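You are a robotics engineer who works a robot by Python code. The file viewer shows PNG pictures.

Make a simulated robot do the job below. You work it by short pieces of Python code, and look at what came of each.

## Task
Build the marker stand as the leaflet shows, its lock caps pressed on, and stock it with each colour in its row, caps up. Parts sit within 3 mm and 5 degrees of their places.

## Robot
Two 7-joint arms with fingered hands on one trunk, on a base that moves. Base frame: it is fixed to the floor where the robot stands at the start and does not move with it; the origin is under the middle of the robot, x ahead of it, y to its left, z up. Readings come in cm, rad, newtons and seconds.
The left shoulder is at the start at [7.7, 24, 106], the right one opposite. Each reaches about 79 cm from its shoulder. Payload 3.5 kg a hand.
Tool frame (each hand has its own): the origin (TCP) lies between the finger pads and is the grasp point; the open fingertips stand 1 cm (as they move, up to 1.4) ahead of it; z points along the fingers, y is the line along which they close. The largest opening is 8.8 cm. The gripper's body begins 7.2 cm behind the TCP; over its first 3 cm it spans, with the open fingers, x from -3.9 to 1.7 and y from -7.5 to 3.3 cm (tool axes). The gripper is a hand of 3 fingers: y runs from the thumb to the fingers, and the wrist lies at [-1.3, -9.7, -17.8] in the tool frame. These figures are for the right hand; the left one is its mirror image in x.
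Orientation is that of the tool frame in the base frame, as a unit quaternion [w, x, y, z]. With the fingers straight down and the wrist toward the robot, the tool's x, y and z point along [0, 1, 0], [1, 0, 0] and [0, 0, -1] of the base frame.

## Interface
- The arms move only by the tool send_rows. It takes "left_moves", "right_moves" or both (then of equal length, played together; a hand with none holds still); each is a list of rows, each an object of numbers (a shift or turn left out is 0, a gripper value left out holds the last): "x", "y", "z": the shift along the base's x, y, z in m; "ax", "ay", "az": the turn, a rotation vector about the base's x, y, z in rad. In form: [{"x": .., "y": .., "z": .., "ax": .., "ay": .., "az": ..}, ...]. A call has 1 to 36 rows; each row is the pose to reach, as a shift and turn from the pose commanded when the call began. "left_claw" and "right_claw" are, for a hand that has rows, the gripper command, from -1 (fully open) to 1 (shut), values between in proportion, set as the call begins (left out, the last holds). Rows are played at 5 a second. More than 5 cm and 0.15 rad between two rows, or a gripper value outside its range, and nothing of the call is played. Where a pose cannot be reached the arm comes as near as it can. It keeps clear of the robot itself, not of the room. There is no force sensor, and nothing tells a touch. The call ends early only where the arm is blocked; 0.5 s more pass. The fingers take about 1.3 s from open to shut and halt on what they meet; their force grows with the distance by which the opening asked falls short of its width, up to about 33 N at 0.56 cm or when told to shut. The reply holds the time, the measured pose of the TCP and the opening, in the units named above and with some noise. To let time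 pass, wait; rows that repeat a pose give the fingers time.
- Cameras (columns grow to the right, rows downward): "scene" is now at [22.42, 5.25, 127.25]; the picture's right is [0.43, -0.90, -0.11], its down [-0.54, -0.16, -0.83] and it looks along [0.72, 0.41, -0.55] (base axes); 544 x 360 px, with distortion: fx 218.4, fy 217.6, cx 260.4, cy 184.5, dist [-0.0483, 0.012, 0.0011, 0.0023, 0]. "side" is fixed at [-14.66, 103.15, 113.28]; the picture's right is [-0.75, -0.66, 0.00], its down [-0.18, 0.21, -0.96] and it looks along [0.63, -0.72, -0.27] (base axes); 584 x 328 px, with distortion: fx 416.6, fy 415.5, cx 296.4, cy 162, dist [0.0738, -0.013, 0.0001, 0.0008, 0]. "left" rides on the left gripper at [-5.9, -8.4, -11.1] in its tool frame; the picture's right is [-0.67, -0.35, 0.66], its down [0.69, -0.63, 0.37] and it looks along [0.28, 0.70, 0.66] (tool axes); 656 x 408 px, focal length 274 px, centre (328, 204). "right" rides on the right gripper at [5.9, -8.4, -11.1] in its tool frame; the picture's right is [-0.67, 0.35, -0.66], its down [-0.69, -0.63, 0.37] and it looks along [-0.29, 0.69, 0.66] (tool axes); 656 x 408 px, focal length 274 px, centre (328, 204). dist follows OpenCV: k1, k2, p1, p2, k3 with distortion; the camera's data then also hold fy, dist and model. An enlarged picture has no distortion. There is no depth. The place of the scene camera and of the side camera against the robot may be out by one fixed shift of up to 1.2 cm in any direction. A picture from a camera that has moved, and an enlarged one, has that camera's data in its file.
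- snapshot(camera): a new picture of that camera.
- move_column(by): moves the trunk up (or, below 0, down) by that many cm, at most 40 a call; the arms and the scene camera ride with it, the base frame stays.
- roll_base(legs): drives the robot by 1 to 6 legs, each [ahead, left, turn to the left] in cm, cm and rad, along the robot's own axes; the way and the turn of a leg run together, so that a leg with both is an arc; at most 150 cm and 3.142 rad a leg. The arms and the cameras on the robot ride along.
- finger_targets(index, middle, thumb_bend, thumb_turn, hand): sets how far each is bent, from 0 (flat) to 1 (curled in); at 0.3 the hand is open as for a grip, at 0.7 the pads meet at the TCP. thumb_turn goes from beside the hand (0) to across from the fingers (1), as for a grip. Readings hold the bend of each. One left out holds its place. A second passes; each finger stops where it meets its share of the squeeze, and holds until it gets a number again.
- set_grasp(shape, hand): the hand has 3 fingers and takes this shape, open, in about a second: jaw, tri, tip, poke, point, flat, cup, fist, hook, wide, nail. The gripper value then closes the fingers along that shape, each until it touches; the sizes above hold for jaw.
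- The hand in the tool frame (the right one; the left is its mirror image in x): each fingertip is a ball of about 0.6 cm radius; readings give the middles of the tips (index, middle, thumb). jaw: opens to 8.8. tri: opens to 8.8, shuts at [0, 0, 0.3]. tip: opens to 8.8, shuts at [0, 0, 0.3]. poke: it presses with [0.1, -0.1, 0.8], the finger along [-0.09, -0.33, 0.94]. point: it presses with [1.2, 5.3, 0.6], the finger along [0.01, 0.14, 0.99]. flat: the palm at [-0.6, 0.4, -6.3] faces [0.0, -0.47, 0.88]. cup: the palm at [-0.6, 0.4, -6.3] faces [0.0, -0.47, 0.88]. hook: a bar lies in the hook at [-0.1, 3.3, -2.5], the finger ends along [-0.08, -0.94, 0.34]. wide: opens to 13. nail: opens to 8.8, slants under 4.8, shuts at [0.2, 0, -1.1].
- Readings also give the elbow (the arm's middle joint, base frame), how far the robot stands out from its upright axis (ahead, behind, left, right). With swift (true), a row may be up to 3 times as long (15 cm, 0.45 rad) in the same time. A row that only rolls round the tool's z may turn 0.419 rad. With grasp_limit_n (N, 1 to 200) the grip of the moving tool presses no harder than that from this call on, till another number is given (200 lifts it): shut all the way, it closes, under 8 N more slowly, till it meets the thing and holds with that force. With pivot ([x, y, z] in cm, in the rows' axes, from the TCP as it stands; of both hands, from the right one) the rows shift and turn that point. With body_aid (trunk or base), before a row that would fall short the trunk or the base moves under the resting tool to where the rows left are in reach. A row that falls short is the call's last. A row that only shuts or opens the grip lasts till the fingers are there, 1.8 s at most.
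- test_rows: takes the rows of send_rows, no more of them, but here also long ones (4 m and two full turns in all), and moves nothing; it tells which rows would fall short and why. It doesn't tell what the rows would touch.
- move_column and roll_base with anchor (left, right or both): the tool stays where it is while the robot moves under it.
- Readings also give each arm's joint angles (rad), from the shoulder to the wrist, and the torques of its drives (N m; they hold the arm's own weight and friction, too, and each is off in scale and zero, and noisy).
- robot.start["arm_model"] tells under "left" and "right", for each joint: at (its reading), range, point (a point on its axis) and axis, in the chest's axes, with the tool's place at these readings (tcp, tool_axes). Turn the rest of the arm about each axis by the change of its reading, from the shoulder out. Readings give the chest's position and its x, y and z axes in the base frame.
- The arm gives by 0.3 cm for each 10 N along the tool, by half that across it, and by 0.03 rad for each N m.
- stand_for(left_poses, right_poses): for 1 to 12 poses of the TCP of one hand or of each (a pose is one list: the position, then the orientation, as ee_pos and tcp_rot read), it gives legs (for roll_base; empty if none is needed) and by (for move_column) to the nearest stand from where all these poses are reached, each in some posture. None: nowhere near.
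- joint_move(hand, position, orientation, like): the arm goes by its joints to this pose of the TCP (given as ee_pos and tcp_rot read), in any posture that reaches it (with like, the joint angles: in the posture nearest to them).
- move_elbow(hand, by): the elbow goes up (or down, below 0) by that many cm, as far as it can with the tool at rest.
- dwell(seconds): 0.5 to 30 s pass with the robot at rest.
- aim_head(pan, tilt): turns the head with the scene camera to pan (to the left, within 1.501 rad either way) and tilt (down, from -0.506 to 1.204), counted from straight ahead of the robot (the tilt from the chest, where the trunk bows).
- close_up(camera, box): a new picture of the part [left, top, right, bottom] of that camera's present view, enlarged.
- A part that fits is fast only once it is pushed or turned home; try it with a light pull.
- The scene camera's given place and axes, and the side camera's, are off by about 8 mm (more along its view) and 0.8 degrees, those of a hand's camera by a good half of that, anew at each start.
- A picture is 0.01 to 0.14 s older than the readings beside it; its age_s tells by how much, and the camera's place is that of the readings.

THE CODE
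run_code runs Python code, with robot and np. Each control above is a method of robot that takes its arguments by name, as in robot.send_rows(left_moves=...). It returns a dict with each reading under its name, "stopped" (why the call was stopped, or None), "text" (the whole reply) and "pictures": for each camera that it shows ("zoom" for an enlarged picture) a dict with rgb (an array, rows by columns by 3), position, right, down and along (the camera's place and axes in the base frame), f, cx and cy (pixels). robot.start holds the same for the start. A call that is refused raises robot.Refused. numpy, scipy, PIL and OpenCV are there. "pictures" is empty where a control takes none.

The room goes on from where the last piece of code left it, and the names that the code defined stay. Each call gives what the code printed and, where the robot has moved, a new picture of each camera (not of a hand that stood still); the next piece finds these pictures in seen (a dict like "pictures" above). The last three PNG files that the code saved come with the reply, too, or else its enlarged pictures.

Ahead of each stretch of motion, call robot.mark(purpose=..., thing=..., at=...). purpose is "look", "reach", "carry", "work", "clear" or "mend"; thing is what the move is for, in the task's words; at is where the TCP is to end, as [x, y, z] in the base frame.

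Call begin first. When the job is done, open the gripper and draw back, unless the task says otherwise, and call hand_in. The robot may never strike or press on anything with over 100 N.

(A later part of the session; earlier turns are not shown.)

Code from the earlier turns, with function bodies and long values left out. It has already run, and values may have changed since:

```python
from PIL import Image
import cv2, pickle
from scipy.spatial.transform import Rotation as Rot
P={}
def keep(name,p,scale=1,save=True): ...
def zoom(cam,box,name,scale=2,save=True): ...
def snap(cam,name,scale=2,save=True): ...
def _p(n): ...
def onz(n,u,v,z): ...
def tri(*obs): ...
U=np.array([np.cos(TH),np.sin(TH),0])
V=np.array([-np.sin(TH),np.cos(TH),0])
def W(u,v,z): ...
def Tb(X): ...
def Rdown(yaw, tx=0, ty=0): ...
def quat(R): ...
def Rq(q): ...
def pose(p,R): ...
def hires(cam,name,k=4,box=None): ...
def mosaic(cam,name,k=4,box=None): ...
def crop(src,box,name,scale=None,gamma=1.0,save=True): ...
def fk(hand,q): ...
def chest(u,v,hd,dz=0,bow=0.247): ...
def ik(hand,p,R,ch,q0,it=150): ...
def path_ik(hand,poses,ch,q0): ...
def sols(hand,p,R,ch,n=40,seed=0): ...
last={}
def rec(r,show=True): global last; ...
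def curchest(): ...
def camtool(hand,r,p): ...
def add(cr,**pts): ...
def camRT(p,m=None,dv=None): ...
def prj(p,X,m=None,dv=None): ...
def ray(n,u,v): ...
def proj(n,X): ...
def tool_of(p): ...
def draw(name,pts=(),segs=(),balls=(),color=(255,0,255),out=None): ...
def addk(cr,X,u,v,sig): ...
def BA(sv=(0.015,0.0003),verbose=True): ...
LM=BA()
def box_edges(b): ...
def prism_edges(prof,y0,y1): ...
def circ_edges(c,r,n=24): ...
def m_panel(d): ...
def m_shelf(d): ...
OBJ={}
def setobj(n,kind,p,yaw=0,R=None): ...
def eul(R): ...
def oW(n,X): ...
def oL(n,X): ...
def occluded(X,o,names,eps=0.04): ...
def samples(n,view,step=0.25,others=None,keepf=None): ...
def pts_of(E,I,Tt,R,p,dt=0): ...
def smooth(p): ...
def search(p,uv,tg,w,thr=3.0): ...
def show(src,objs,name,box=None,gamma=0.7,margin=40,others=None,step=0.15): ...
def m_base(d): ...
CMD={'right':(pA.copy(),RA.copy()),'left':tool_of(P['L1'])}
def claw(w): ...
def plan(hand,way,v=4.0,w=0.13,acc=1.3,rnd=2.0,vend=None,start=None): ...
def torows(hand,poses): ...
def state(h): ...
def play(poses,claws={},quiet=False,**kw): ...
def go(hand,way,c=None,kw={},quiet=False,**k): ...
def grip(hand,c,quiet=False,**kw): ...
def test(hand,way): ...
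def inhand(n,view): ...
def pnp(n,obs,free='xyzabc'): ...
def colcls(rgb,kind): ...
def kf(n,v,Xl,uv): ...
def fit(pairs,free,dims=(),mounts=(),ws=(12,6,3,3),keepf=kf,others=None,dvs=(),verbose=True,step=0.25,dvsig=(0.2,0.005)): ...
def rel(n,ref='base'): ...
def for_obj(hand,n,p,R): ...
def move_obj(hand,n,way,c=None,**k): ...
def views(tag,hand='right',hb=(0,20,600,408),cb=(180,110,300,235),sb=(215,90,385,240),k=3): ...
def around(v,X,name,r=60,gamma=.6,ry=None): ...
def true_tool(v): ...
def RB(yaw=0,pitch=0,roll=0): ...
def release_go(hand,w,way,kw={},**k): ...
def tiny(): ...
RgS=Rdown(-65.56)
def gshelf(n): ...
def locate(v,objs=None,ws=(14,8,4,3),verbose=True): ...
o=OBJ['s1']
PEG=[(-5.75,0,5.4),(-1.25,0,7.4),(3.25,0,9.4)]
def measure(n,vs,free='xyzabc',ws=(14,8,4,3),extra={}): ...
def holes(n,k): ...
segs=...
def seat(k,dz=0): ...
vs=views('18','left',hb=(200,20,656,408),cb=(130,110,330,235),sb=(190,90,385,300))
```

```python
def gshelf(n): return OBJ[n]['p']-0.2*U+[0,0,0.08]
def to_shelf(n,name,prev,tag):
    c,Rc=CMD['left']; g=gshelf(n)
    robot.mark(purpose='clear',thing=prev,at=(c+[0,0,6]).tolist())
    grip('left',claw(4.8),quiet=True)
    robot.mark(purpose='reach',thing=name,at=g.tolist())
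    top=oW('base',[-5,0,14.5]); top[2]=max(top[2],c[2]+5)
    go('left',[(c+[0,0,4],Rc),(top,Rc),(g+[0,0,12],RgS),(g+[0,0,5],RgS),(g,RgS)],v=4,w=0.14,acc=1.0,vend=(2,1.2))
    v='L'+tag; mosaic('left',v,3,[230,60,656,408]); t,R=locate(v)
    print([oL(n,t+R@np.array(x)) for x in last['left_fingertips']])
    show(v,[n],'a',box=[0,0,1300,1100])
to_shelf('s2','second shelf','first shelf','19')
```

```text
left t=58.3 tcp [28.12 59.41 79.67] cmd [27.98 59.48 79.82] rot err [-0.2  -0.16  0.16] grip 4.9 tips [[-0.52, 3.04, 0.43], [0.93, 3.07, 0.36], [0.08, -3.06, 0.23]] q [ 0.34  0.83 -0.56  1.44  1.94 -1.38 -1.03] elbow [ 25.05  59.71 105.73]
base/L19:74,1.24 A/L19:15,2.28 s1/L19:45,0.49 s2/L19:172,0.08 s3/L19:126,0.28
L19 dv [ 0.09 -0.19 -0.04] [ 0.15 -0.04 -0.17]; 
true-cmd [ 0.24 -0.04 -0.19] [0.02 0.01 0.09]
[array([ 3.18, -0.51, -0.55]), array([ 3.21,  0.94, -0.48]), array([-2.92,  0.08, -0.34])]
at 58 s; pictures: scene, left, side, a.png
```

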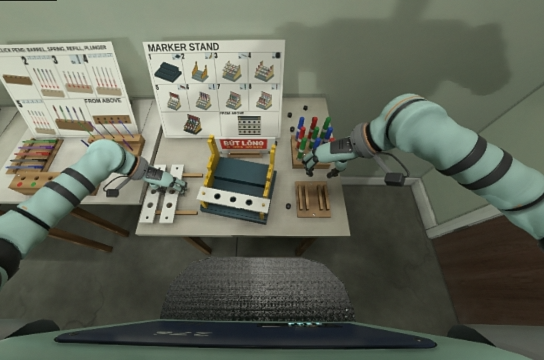

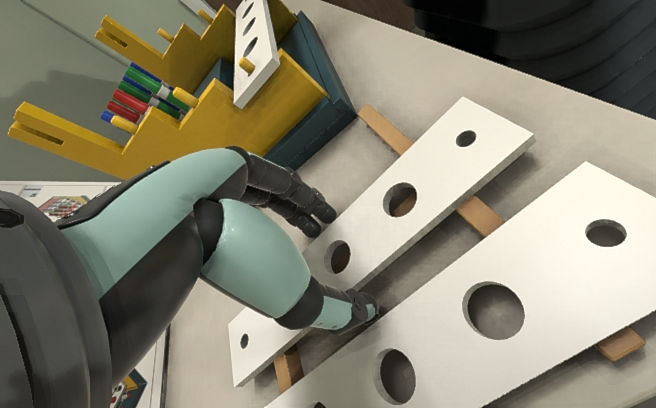

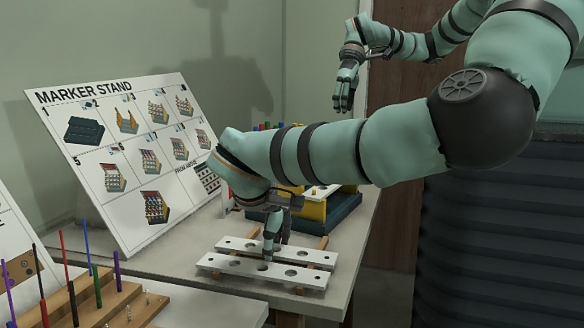

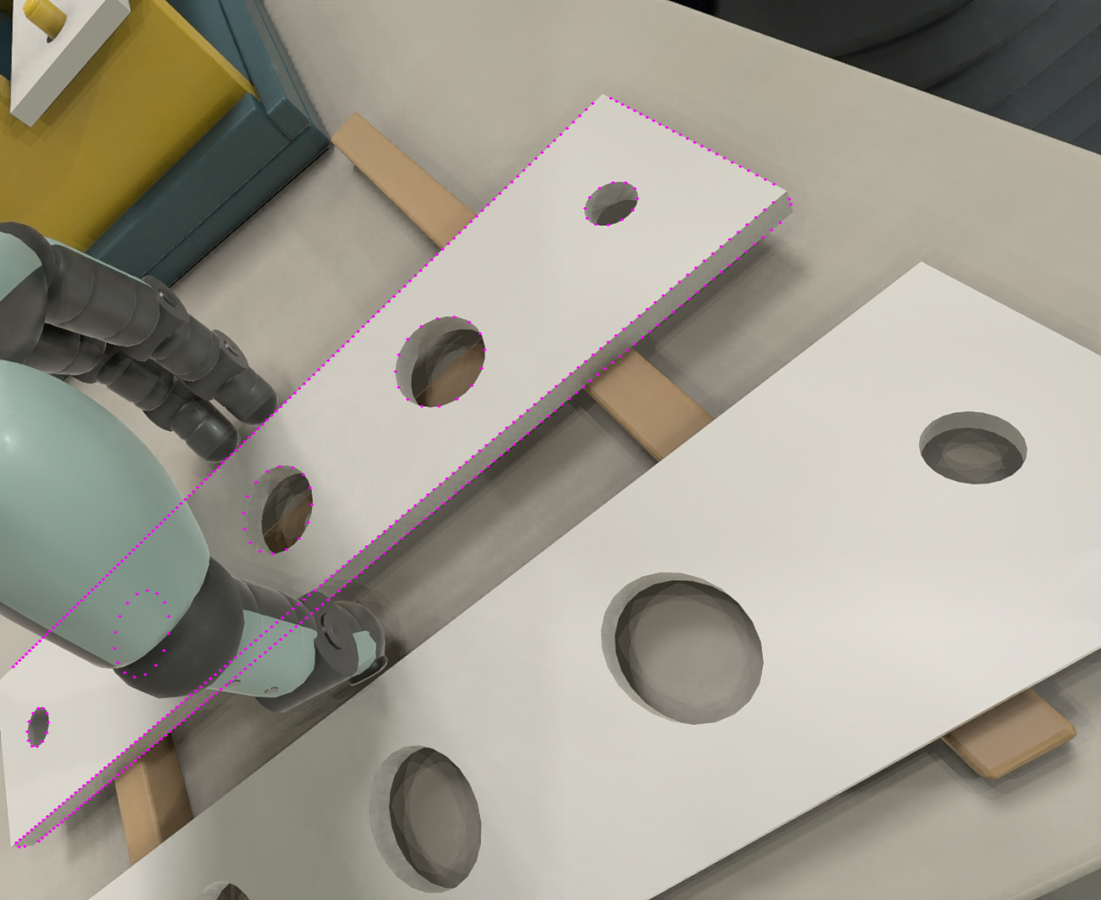

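```python
def take_shelf(n,name,k,tag,adj,zc):
    global vs
    c,Rc=CMD['left']
    play({'left':[(c+adj,Rc)]*2},{'left':1.0},grasp_limit_n=12)
    v='L'+tag+'g'; mosaic('left',v,3,[230,60,656,408]); t,R=locate(v,[m for m in OBJ if m!=n],verbose=False)
    fit([(n,v)],{n:'xyzabc'},ws=(20,12,6,3))
    tp=np.array([oL(n,t+R@np.array(x)) for x in last['left_fingertips']]); print(tp)
    if not 3.0<last['left_grip_width']<4.2 or np.abs(tp[:,2]+.3).max()>.4: print('poor grip'); show(v,[n],'a'); return
    robot.mark(purpose='carry',thing=name,at=seat(k)[0].tolist())
    o=OBJ[n]; h=zc-1.75
    move_obj('left',n,[(o['p']+[0,0,7],o['R']),(o['p']+[0,0,h]-3*V,o['R']),(oW('base',[PEG[k][0]-1.5,0,zc]),RB()),seat(k,2.3)],v=3,w=0.13,acc=0.8)
    vs=views(tag,'left',hb=(200,20,656,408),cb=(130,110,330,235),sb=(190,90,385,300))
    measure(n,vs); holes(n,k); show(vs[0],[n],'a',box=[0,0,1400,1200])
take_shelf('s2','second shelf',1,'20',np.array([0,0,.14])-.08*U+.08*V,14.3)
```

```text
left t=59.1 tcp [27.88 59.4  79.92] cmd [27.87 59.52 79.96] rot err [-0.2  -0.16  0.16] grip 3.49 tips [[-0.55, 2.31, 0.35], [0.91, 2.34, 0.4], [-0.01, -2.68, 0.38]] q [ 0.34  0.84 -0.56  1.45  1.94 -1.38 -1.02] elbow [ 24.76  59.88 106.11]
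s2/L20g:207,0.06
s2 [28.1  59.71 79.72] yaw,pitch,roll [-65.02  -0.07  -0.04]

[[ 2.46 -0.7  -0.28]
 [ 2.5   0.76 -0.33]
 [-2.53 -0.12 -0.3 ]]
left t=64.2 tcp [36.3  40.11 89.87] cmd [36.44 40.02 89.92] rot err [-0.13  0.15  0.14] grip 3.31 tips [[-0.49, 2.22, 0.38], [0.96, 2.3, 0.3], [0.04, -2.51, 0.31]] q [ 0.38  0.4  -0.79  2.09  0.66 -1.84  1.38] elbow [26.48 48.15 99.12]
base/L20:168,0.60 base/C20:252,0.46 base/S20:289,0.78 A/L20:20,2.07 A/C20:114,0.59 A/S20:181,1.12 B/L20:148,0.54 B/C20:175,0.47 B/S20:81,0.31 s1/L20:174,1.05 s1/C20:189,0.30 s1/S20:235,0.53 s2/L20:190,0.28 s2/C20:131,0.22 s2/S20:222,0.48 s3/L20:28,1.91 s3/C20:114,0.21 s3/S20:261,0.08
s2 [36.16 40.28 89.67] yaw,pitch,roll [12.55  0.31 -0.19]
L20 dv [-0.08 -0.15 -0.08] [ 0.21 -0.25 -0.1 ]; C20 dv [0.02 0.01 0.01] [-0.    0.05 -0.03]; 
s2 (array([-1.38, -0.01, 11.69]), array([-0.47,  0.31, -0.19]))
A hole - peg [-0.02  0.03  2.84]
B hole - peg [-0.25  0.02  2.92]
at 64 s; pictures: scene, left, side, a.png
```

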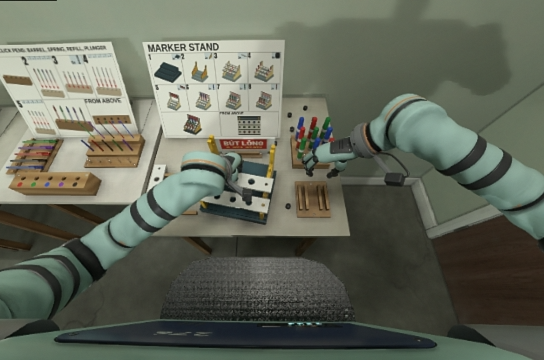

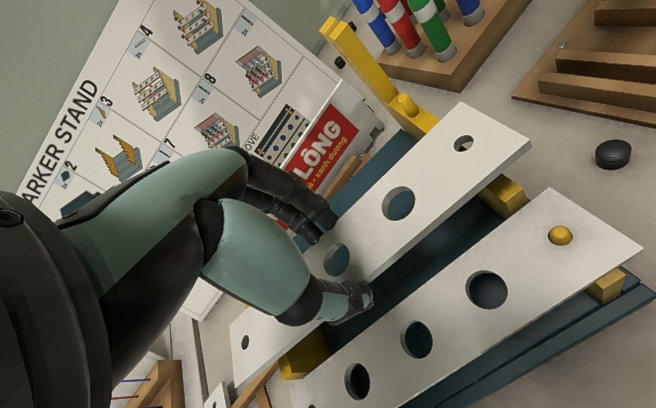

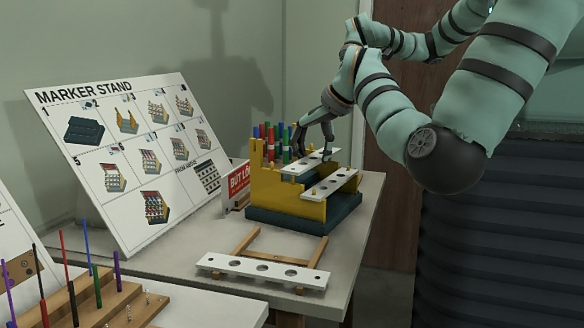

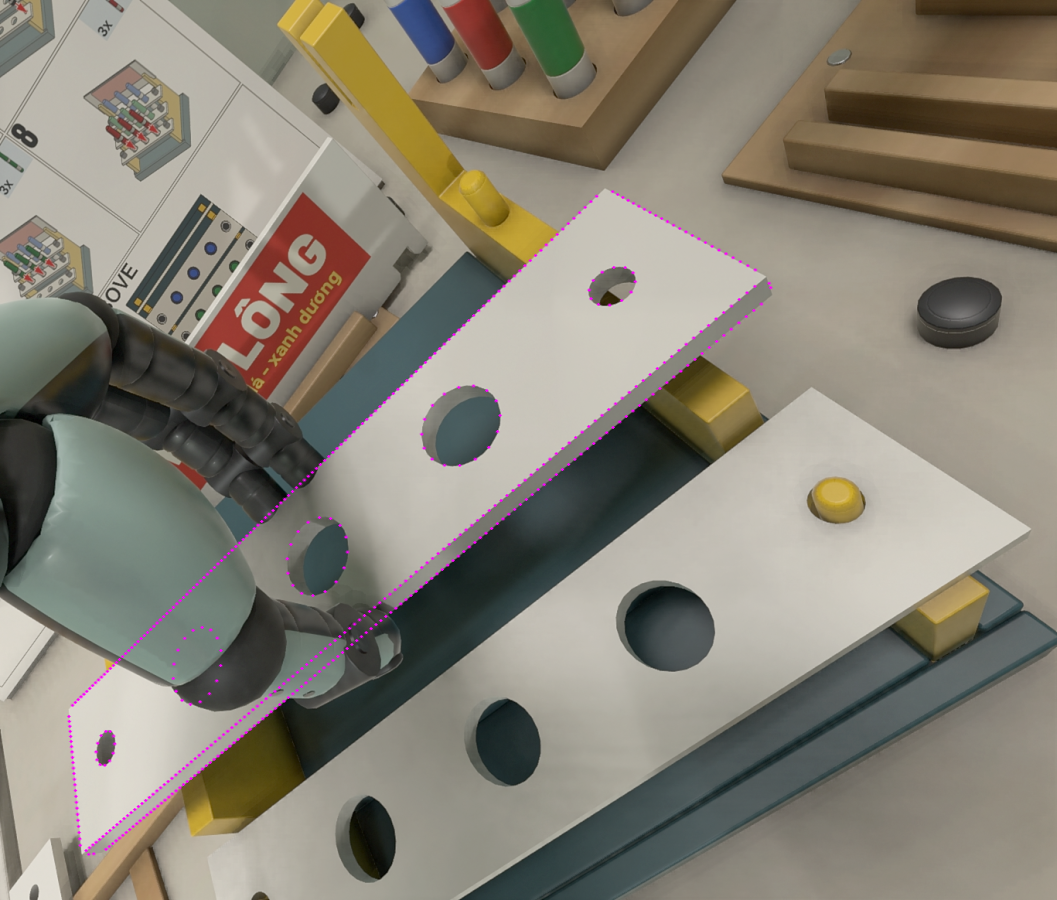

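```python
measure('s2',vs,ws=(6,4,3),extra={'A':'xyzabc','B':'xyzabc','s1':'xyzabc'}); holes('s2',1); holes('s1',0); print(rel('A'),rel('B')); tiny()
```

```text
base/L20:171,0.23 base/C20:252,0.57 base/S20:289,0.78 A/L20:19,0.41 A/C20:116,0.52 A/S20:183,0.40 B/L20:148,0.44 B/C20:173,0.32 B/S20:80,0.28 s1/L20:181,0.36 s1/C20:188,0.37 s1/S20:234,0.16 s2/L20:190,0.21 s2/C20:133,0.26 s2/S20:223,0.20 s3/L20:28,0.28 s3/C20:114,0.22 s3/S20:261,0.08
s2 [36.2  40.28 89.66] yaw,pitch,roll [12.68  0.43 -0.16]
A [35.65 48.83 79.41] yaw,pitch,roll [12.91 -0.16 -0.23]
B [39.48 32.29 79.39] yaw,pitch,roll [13.01 -0.04 -0.04]
s1 [32.03 39.28 85.42] yaw,pitch,roll [13.1  -0.31  0.05]
L20 dv [ 0.01 -0.13 -0.04] [ 0.07 -0.04 -0.04]; C20 dv [0.11 0.03 0.07] [-0.04  0.11  0.02]; 
s2 (array([-1.34, -0.02, 11.68]), array([-0.34,  0.43, -0.16]))
A hole - peg [-0.07  0.01  2.83]
B hole - peg [-0.19  0.01  2.89]
A hole - peg [ 0.07 -0.03  0.64]
B hole - peg [ 0.08 -0.02  0.63]
(array([0.05, 8.45, 1.42]), array([-0.12, -0.16, -0.23])) (array([ 0.06, -8.54,  1.41]), array([-0.01, -0.04, -0.04]))
at 64 s; pictures: z.png
```

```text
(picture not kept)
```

```python
def seat_shelf(n,k,tag):
    global vs
    bias=-0.03*U
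    a,Ra=seat(k,1.85); b,Rb_=seat(k,0.0)
    move_obj('left',n,[(a+bias,Ra),(b+bias,Rb_)],v=0.55,acc=0.4,rnd=0.2)
    vs=views(tag,'left',hb=(200,20,656,408),cb=(130,110,330,235),sb=(190,90,385,300))
    measure(n,vs); holes(n,k); show(vs[2],[n],'a',margin=80)
seat_shelf('s2',1,'21')
```

```text
left t=65.6 tcp [36.59 40.15 87.72] cmd [36.54 40.03 87.66] rot err [-0.17  0.07 -0.29] grip 3.31 tips [[-0.49, 2.22, 0.38], [0.96, 2.3, 0.3], [0.04, -2.51, 0.31]] q [ 0.36  0.41 -0.83  2.04  0.58 -1.74  1.37] elbow [25.78 48.62 99.25]
base/L21:157,0.25 base/C21:260,0.57 base/S21:278,0.74 A/L21:27,0.71 A/C21:118,0.54 A/S21:172,0.45 B/L21:121,0.41 B/C21:178,0.29 B/S21:112,0.28 s1/L21:156,0.35 s1/C21:150,0.45 s1/S21:229,0.18 s2/L21:177,0.31 s2/C21:142,0.26 s2/S21:214,0.62 s3/L21:13,0.06 s3/C21:148,0.18 s3/S21:261,0.08
s2 [36.33 40.25 87.56] yaw,pitch,roll [13.14 -0.03  0.73]
L21 dv [ 0.02 -0.01  0.05] [ 0.11 -0.11  0.04]; C21 dv [0.09 0.02 0.06] [-0.04  0.09  0.01]; 
s2 (array([-1.22, -0.07,  9.58]), array([ 0.12, -0.03,  0.73]))
A hole - peg [-0.01 -0.05  0.87]
B hole - peg [-0.   -0.04  0.66]
at 66 s; pictures: scene, left, side, a.png
```

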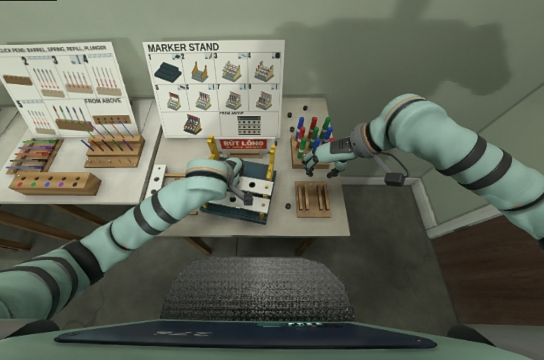

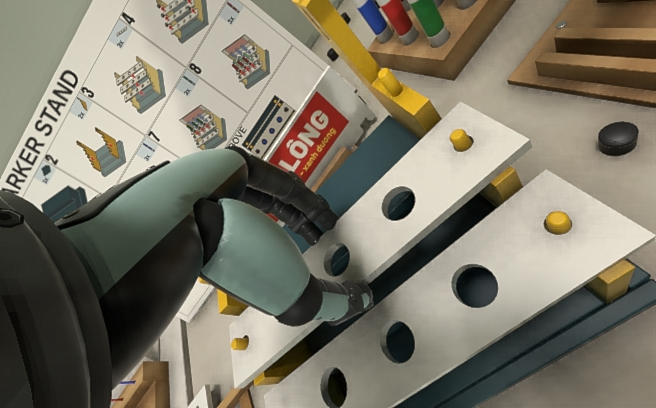

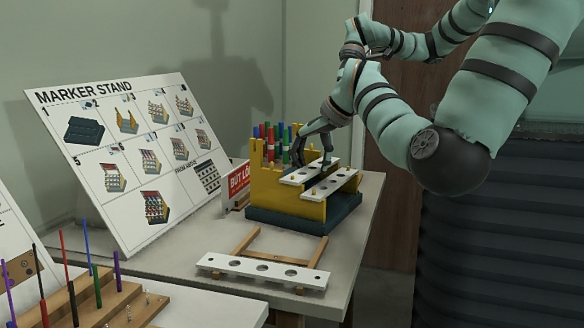

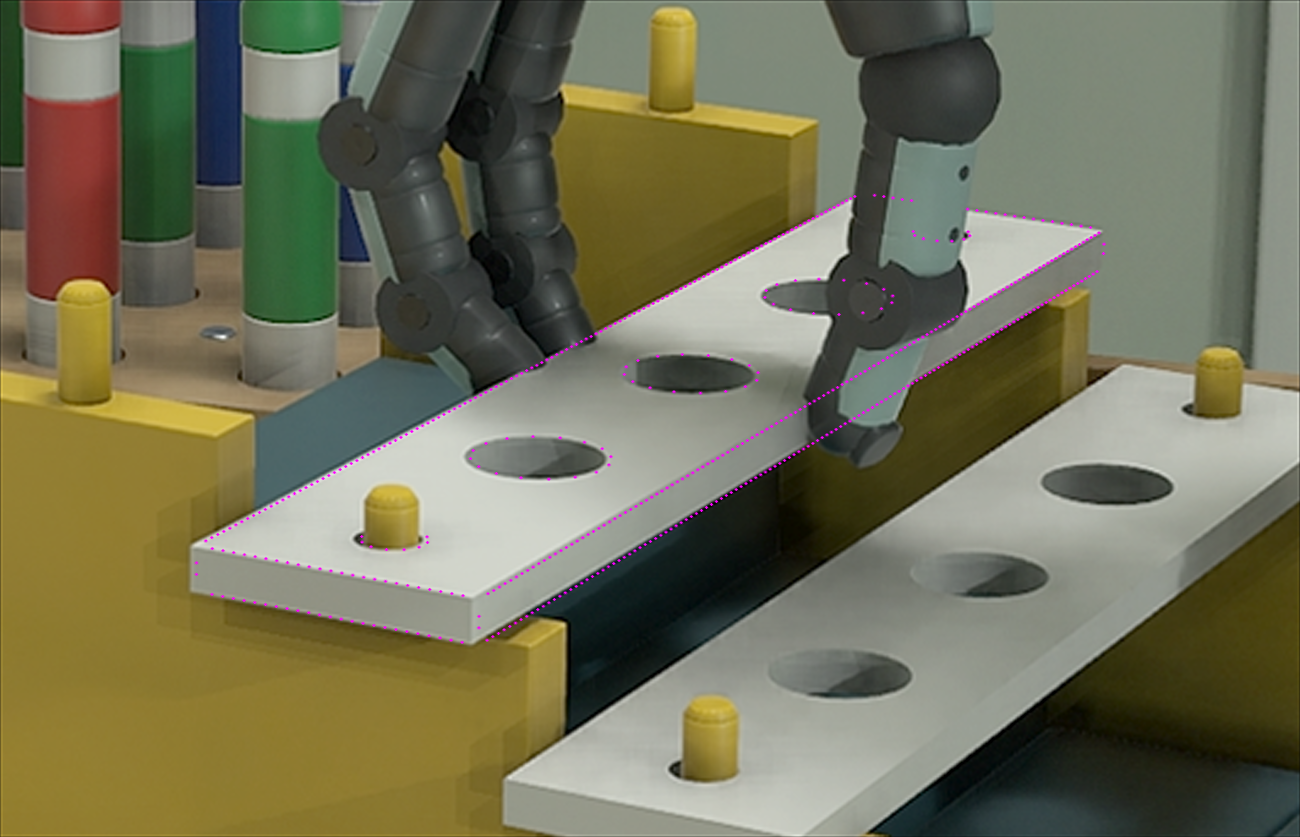

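```python
OBJ['s2']['p'],OBJ['s2']['R']=seat(1,0.03)
def gshelf(n): return OBJ[n]['p']-0.28*U+0.08*V+[0,0,0.2]
to_shelf('s3','third shelf','second shelf','22')
```

```text
left t=71.8 tcp [25.26 64.94 79.89] cmd [25.39 64.98 79.94] rot err [ 0.05 -0.22 -0.31] grip 4.81 tips [[-0.53, 3.06, 0.26], [0.9, 2.94, 0.27], [0.05, -3.11, 0.26]] q [ 0.36  0.94 -0.59  1.32  2.12 -1.39 -1.21] elbow [ 24.82  61.92 108.2 ]
base/L22:52,1.40 A/L22:7,0.49 s1/L22:5,1.84 s3/L22:168,0.09
L22 dv [ 0.16 -0.16 -0.02] [ 0.17  0.1  -0.01]; 
true-cmd [ 0.01  0.11 -0.21] [ 0.24 -0.1  -0.25]
[array([ 2.88, -0.77, -0.28]), array([ 2.76,  0.66, -0.29]), array([-3.29, -0.16, -0.26])]
at 72 s; pictures: scene, left, side, a.png
```

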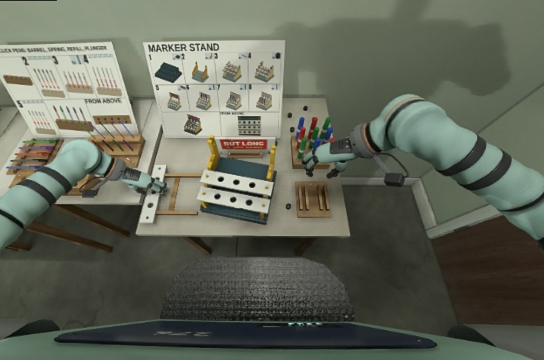

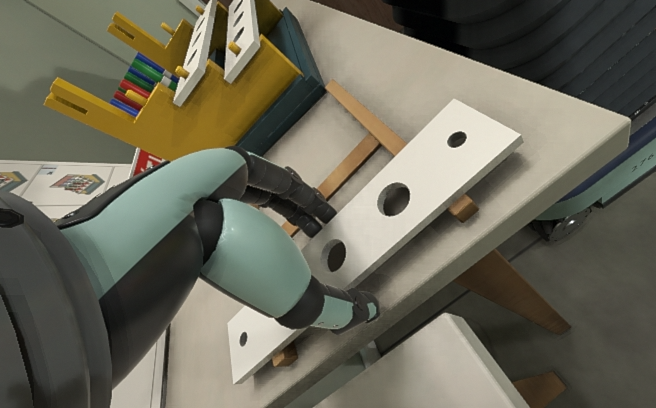

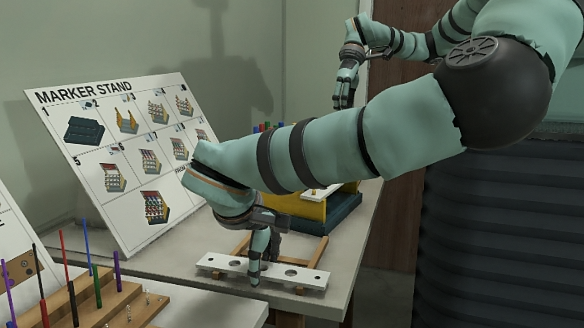

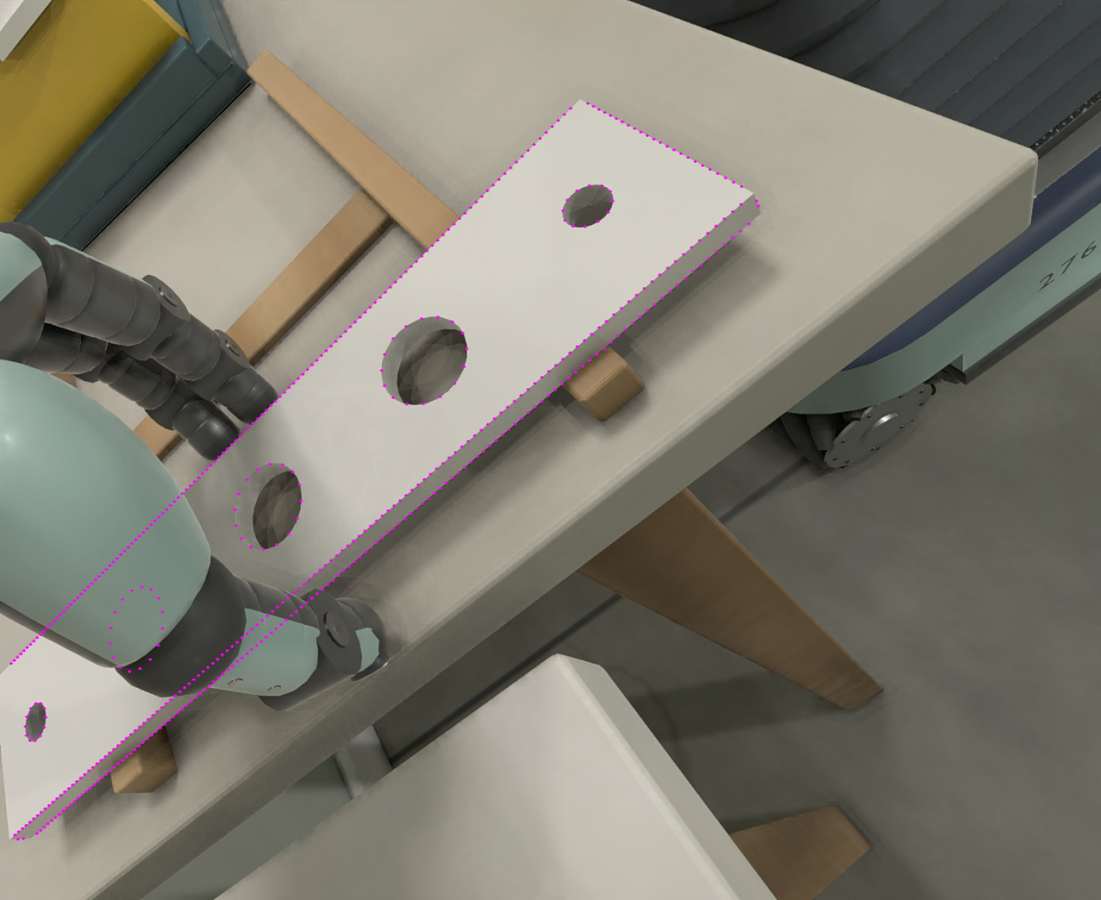

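```python
def take_shelf3(n,name,k,tag,adj,zc):
    global vs
    c,Rc=CMD['left']
    play({'left':[(c+adj,Rc)]*2},{'left':1.0},grasp_limit_n=12)
    v='L'+tag+'g'; mosaic('left',v,3,[230,60,656,408]); P[v]['dv']=np.zeros(6); t,R=true_tool(v)
    fit([(n,v)],{n:'xyzabc'},ws=(20,12,6,3))
    tp=np.array([oL(n,t+R@np.array(x)) for x in last['left_fingertips']]); print(tp)
    if not 3.0<last['left_grip_width']<4.2 or np.abs(tp[:,2]+.3).max()>.4: print('poor grip'); show(v,[n],'a'); return
    robot.mark(purpose='carry',thing=name,at=seat(k)[0].tolist())
    o=OBJ[n]; h=zc-1.75; a,Ra=seat(k,2.3)
    move_obj('left',n,[(o['p']+[0,0,7],o['R']),(o['p']+[0,0,h]-4*V,o['R']),(oW('base',[0.3,0,zc]),RB()),(a-0.35*Ra[:,0],Ra)],v=3,w=0.13,acc=0.8)
    vs=views(tag,'left',hb=(200,20,656,408),cb=(130,110,330,235),sb=(190,90,385,300))
    measure(n,vs,ws=(20,14,8,5)); measure(n,vs,ws=(5,4,3),extra={m:'xyzabc' for m in ('A','B','s1','s2')}); holes(n,k); holes('s2',1); show(vs[0],[n],'a',box=[0,0,1400,1200])
take_shelf3('s3','third shelf',2,'23',np.array([0,0,0])-.12*V,15.6)
```

```text
left t=72.6 tcp [25.35 64.83 79.81] cmd [25.44 64.87 79.94] rot err [ 0.05 -0.22 -0.31] grip 3.6 tips [[-0.51, 2.15, 0.39], [0.87, 2.21, 0.4], [-0.07, -2.8, 0.29]] q [ 0.36  0.94 -0.59  1.33  2.11 -1.39 -1.21] elbow [ 24.82  61.92 108.2 ]
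s3/L23g:144,0.08
s3 [25.63 65.03 79.8 ] yaw,pitch,roll [-65.4    6.82  -0.12]

[[ 2.15 -0.75 -0.04]
 [ 2.21  0.63 -0.03]
 [-2.78 -0.28 -0.52]]
left t=77.8 tcp [40.6  40.94 91.7 ] cmd [40.47 41.01 91.86] rot err [ 0.3   0.23 -0.17] grip 3.41 tips [[-0.53, 2.22, 0.29], [0.95, 2.24, 0.26], [-0.06, -2.55, 0.19]] q [ 0.44  0.39 -0.79  2.02  0.56 -1.73  1.33] elbow [ 28.31  47.34 100.1 ]
base/L23:3,1.34 base/C23:228,0.50 base/S23:270,0.81 A/L23:40,0.51 A/C23:55,0.39 A/S23:165,0.52 B/L23:83,0.45 B/C23:131,0.36 B/S23:129,0.40 s1/L23:36,0.62 s1/C23:257,0.37 s1/S23:233,0.17 s2/L23:174,0.96 s2/C23:175,0.55 s2/S23:239,0.67 s3/L23:197,0.23 s3/C23:158,0.22 s3/S23:234,0.30
s3 [40.34 41.13 91.56] yaw,pitch,roll [13.85 -6.53  0.15]
L23 dv [ 0.13 -0.03 -0.07] [0.11 0.04 0.24]; C23 dv [ 0.15 -0.02  0.07] [-0.01  0.14  0.05]; 
s3 (array([ 2.88, -0.12, 13.58]), array([ 0.82, -6.53,  0.15]))
base/L23:2,2.08 base/C23:220,0.37 base/S23:268,0.80 A/L23:40,0.29 A/C23:55,0.35 A/S23:165,0.38 B/L23:85,0.33 B/C23:133,0.35 B/S23:128,0.37 s1/L23:36,0.05 s1/C23:242,0.27 s1/S23:234,0.13 s2/L23:175,0.31 s2/C23:163,0.30 s2/S23:238,0.14 s3/L23:193,0.18 s3/C23:144,0.19 s3/S23:233,0.11
s3 [40.33 41.15 91.57] yaw,pitch,roll [13.68 -6.51  0.14]
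A [35.65 48.85 79.41] yaw,pitch,roll [12.77 -0.12 -0.23]
B [39.46 32.31 79.39] yaw,pitch,roll [12.9  -0.03 -0.07]
s1 [32.01 39.31 85.43] yaw,pitch,roll [13.04 -0.18  0.07]
s2 [36.34 40.34 87.44] yaw,pitch,roll [12.65 -0.24  0.04]
L23 dv [ 0.09  0.03 -0.06] [0.07 0.01 0.02]; C23 dv [0.1  0.04 0.04] [-0.01  0.12 -0.03]; 
s3 (array([ 2.88, -0.09, 13.59]), array([ 0.65, -6.51,  0.14]))
A hole - peg [-0.51 -0.07  2.77]
B hole - peg [-0.31 -0.09  2.75]
A hole - peg [0.07 0.02 0.63]
B hole - peg [-0.04  0.02  0.64]
at 78 s; pictures: scene, left, side, a.png
```

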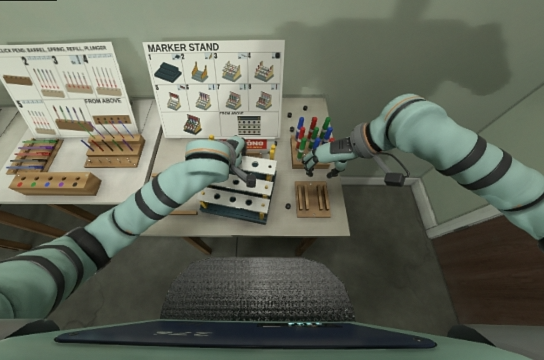

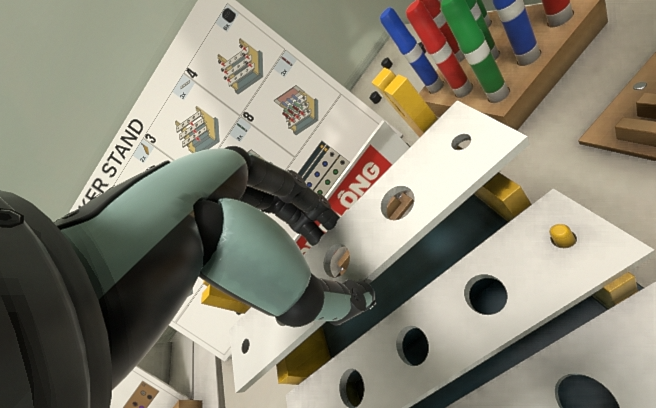

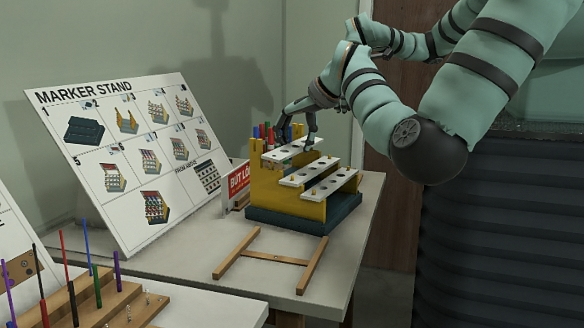

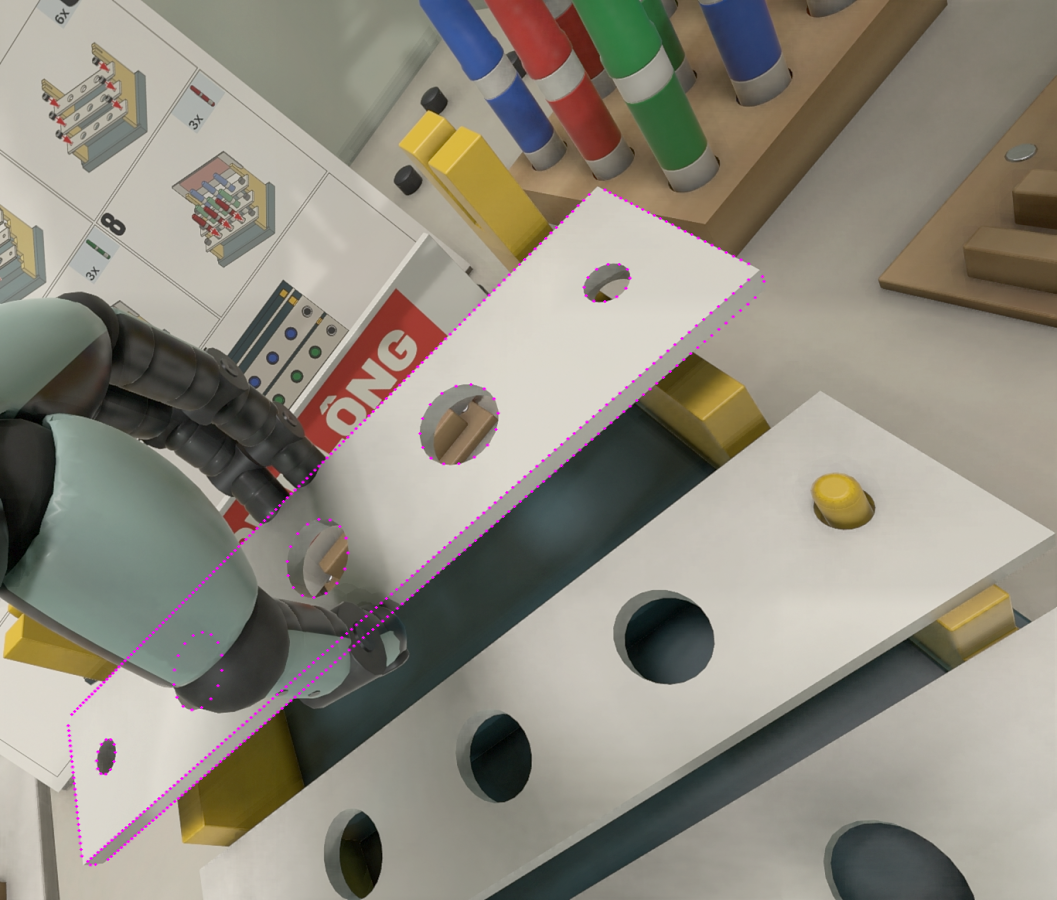

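```python
a,Ra=seat(2,2.05); b,Rb_=seat(2,1.75)
move_obj('left','s3',[(a-0.15*Ra[:,0],Ra),(b-0.03*U,Rb_)],v=0.6,w=0.05,acc=0.4,rnd=0.1)
vs=views('24','left',hb=(200,20,656,408),cb=(130,110,330,235),sb=(190,90,385,300))
measure('s3',vs,ws=(14,8,5,3,3)); holes('s3',2); show(vs[2],['s3'],'a',margin=60)
```

```text
left t=79.0 tcp [40.79 41.19 91.47] cmd [40.86 41.17 91.43] rot err [ 0.14 -0.07 -0.14] grip 3.41 tips [[-0.53, 2.22, 0.29], [0.95, 2.24, 0.26], [-0.06, -2.55, 0.19]] q [ 0.48  0.36 -0.73  1.97  0.71 -1.81  1.31] elbow [ 29.58  46.32 100.25]
base/L24:5,1.31 base/C24:216,0.35 base/S24:264,0.74 A/L24:40,0.34 A/C24:41,0.18 A/S24:163,0.39 B/L24:90,0.40 B/C24:134,0.40 B/S24:132,0.38 s1/L24:42,0.11 s1/C24:253,0.23 s1/S24:238,0.12 s2/L24:177,0.18 s2/C24:233,0.24 s2/S24:235,0.14 s3/L24:195,0.11 s3/C24:121,0.22 s3/S24:230,0.15
s3 [40.64 41.36 91.23] yaw,pitch,roll [13.16 -0.27 -0.27]
L24 dv [-0.02 -0.03  0.01] [ 0.01  0.02 -0.03]; C24 dv [0.09 0.05 0.04] [-0.02  0.11 -0.02]; 
s3 (array([ 3.22,  0.04, 13.25]), array([ 0.14, -0.27, -0.27]))
A hole - peg [-0.08  0.06  2.37]
B hole - peg [-0.04  0.05  2.48]
at 79 s; pictures: scene, left, side, a.png
```

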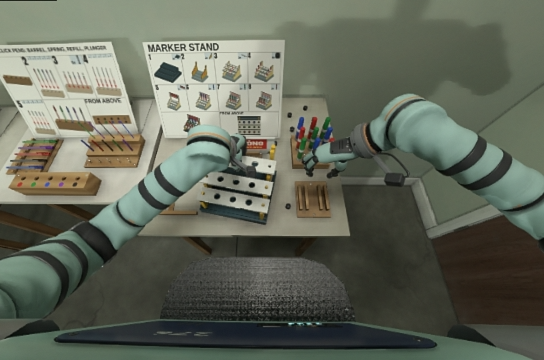

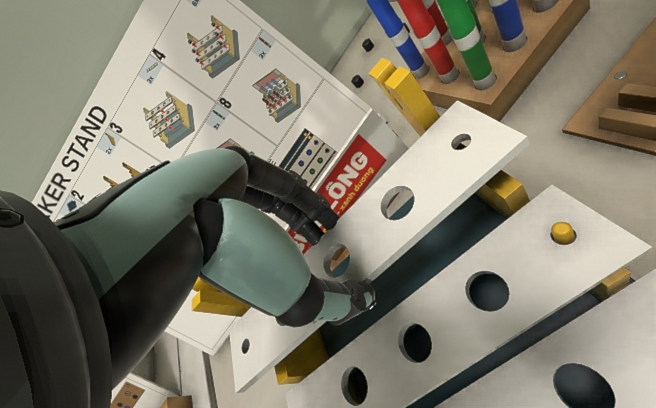

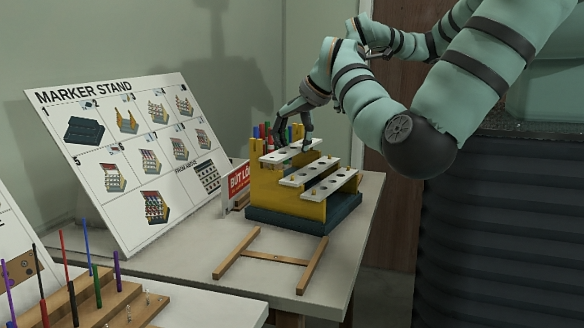

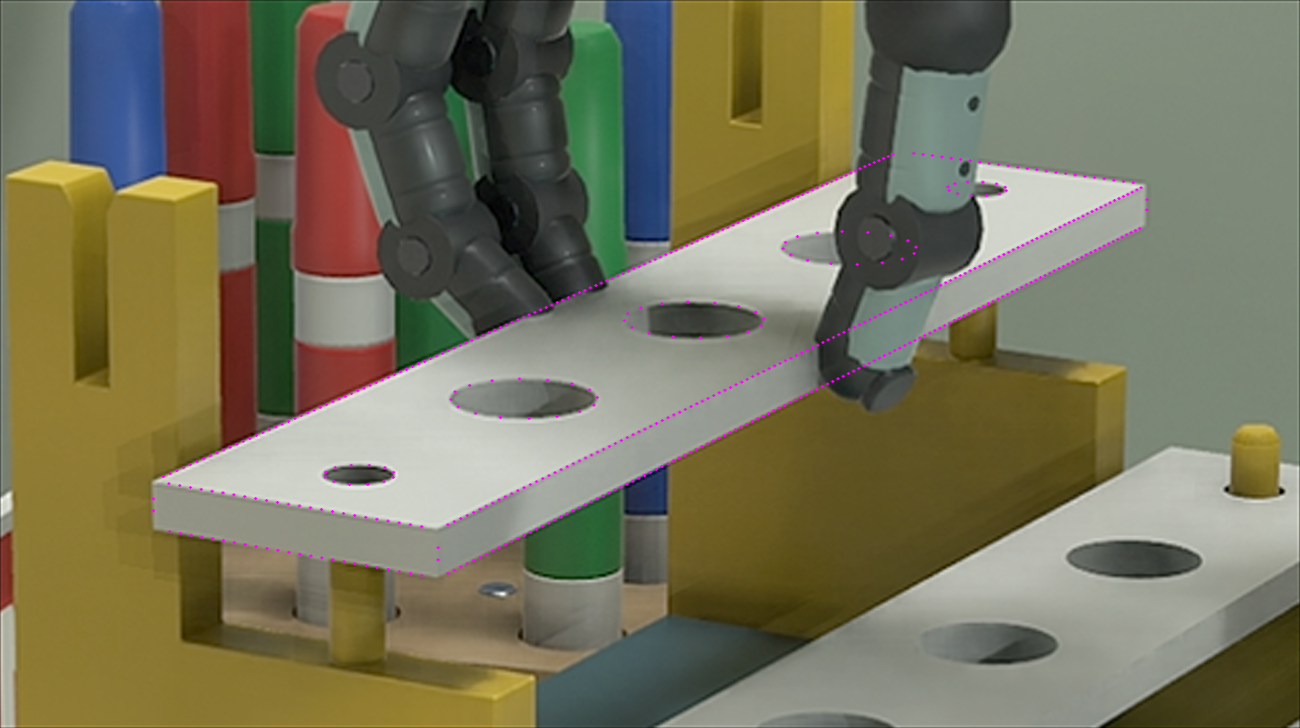

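```python
a,Ra=seat(2,1.5); b,Rb_=seat(2,0.0)
move_obj('left','s3',[(a-0.03*U,Ra),(b-0.03*U,Rb_)],v=0.55,acc=0.4,rnd=0.1)
vs=views('25','left',hb=(200,20,656,408),cb=(130,110,330,235),sb=(190,90,385,300))
measure('s3',vs,ws=(14,8,5,3,3)); holes('s3',2); show(vs[2],['s3'],'a',margin=60)
```

```text
left t=80.3 tcp [40.9  41.01 89.59] cmd [40.9  41.12 89.61] rot err [ 0.3   0.05 -0.01] grip 3.29 tips [[-0.53, 2.22, 0.29], [0.95, 2.24, 0.26], [0.05, -2.52, 0.22]] q [ 0.48  0.37 -0.77  1.92  0.67 -1.75  1.31] elbow [ 29.74  46.44 100.23]
base/C25:198,0.60 base/S25:270,0.79 A/L25:34,0.43 A/C25:41,0.24 A/S25:138,0.36 B/L25:97,0.86 B/C25:147,0.32 B/S25:115,0.40 s1/L25:40,0.10 s1/C25:256,0.23 s1/S25:240,0.12 s2/L25:166,0.30 s2/C25:192,0.35 s2/S25:231,0.12 s3/L25:189,0.20 s3/C25:112,0.14 s3/S25:222,0.16
s3 [40.67 41.34 89.43] yaw,pitch,roll [12.6  -0.07  0.06]
L25 dv [0.06 0.03 0.02] [-0.01  0.05 -0.01]; C25 dv [0.08 0.13 0.02] [-0.07  0.08 -0.  ]; 
s3 (array([ 3.25,  0.01, 11.45]), array([-0.43, -0.07,  0.06]))
A hole - peg [0.03 0.03 0.62]
B hole - peg [-0.1   0.01  0.63]
at 80 s; pictures: scene, left, side, a.png
```

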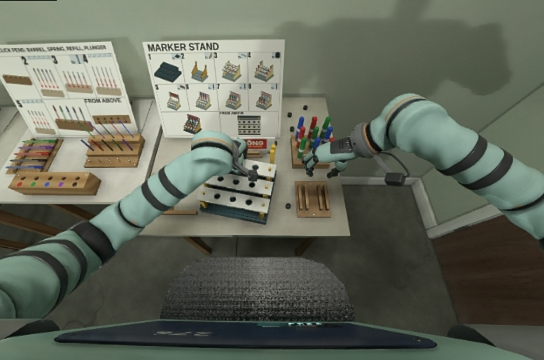

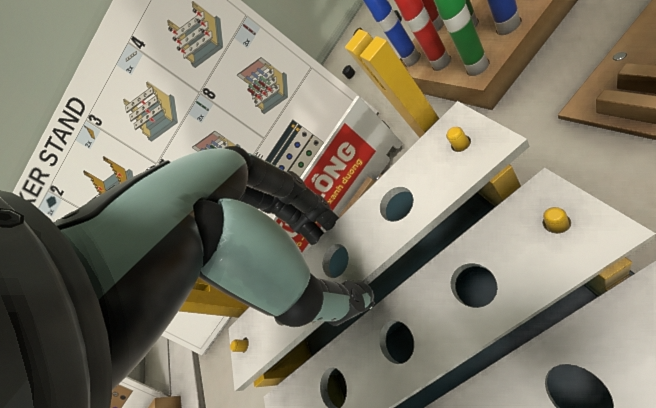

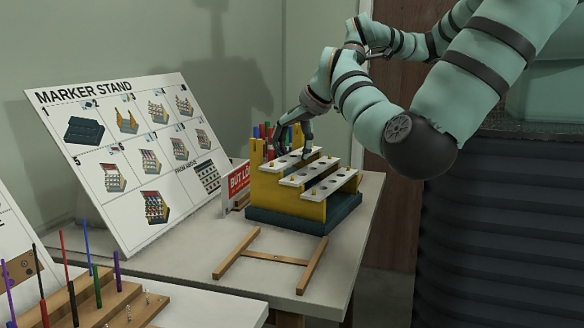

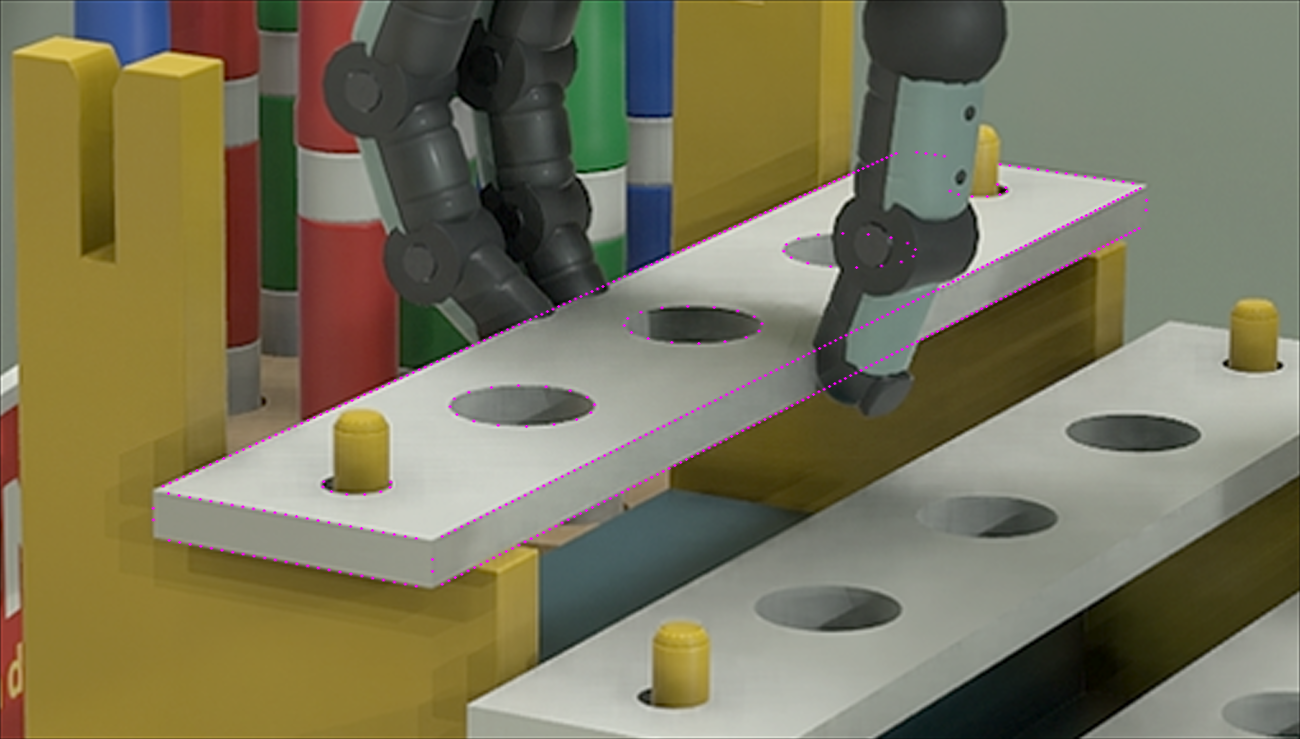

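```python
CAP={k:LM[k].copy() for k in LM if k.startswith('cap')}; CAP['cap5']=np.array([59.4,38.1,79.1])
def sheet(items,name,r=None,size=330,cols=4,gamma=.5,fn=None):
    ims=[]
    for v,X,rad in items:
        o,Rc=camRT(P[v]); uv=prj(P[v],X); rp=rad/((X-o)@Rc[:,2])*P[v]['f']
        nm=f'{name}{len(ims)}'; q=crop(v,[uv[0]-rp,uv[1]-rp,uv[0]+rp,uv[1]+rp],nm,gamma=gamma,save=False,scale=size/(2*rp))
        im=np.zeros((size,size,3),np.uint8); s=q['shown'][:size,:size]; im[:s.shape[0],:s.shape[1]]=s
        if fn:
            for u in proj(q,fn(len(ims),v)): cv2.circle(im,(int((u[0]-.5)*16),int((u[1]-.5)*16)),12,(255,0,255),-1,cv2.LINE_AA,4)
        cv2.putText(im,f'{len(ims)} {v}',(3,14),cv2.FONT_HERSHEY_SIMPLEX,.45,(255,255,0),1); ims.append(im)
    while len(ims)%cols: ims.append(np.zeros((size,size,3),np.uint8))
    Image.fromarray(np.vstack([np.hstack(ims[i:i+cols]) for i in range(0,len(ims),cols)])).save(name+'.png')
c0=CAP['cap0']-[0,0,.5]
sheet([(v,c0,1.6) for v in ('R13','R11','R10','R2','L17','L18','L20','C14')],'a')
mosaic('scene','Cc',6,[270,85,360,175])
sheet([('Cc',CAP[k]-[0,0,.3],2.5) for k in ('cap1','cap2','cap3','cap4','cap5')]+[('R14',CAP['cap1'],2.5),('R11',CAP['cap5'],2.5),('S0',CAP['cap1'],2.5)],'b')
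```

```text
at 80 s; pictures: a.png, b.png
```

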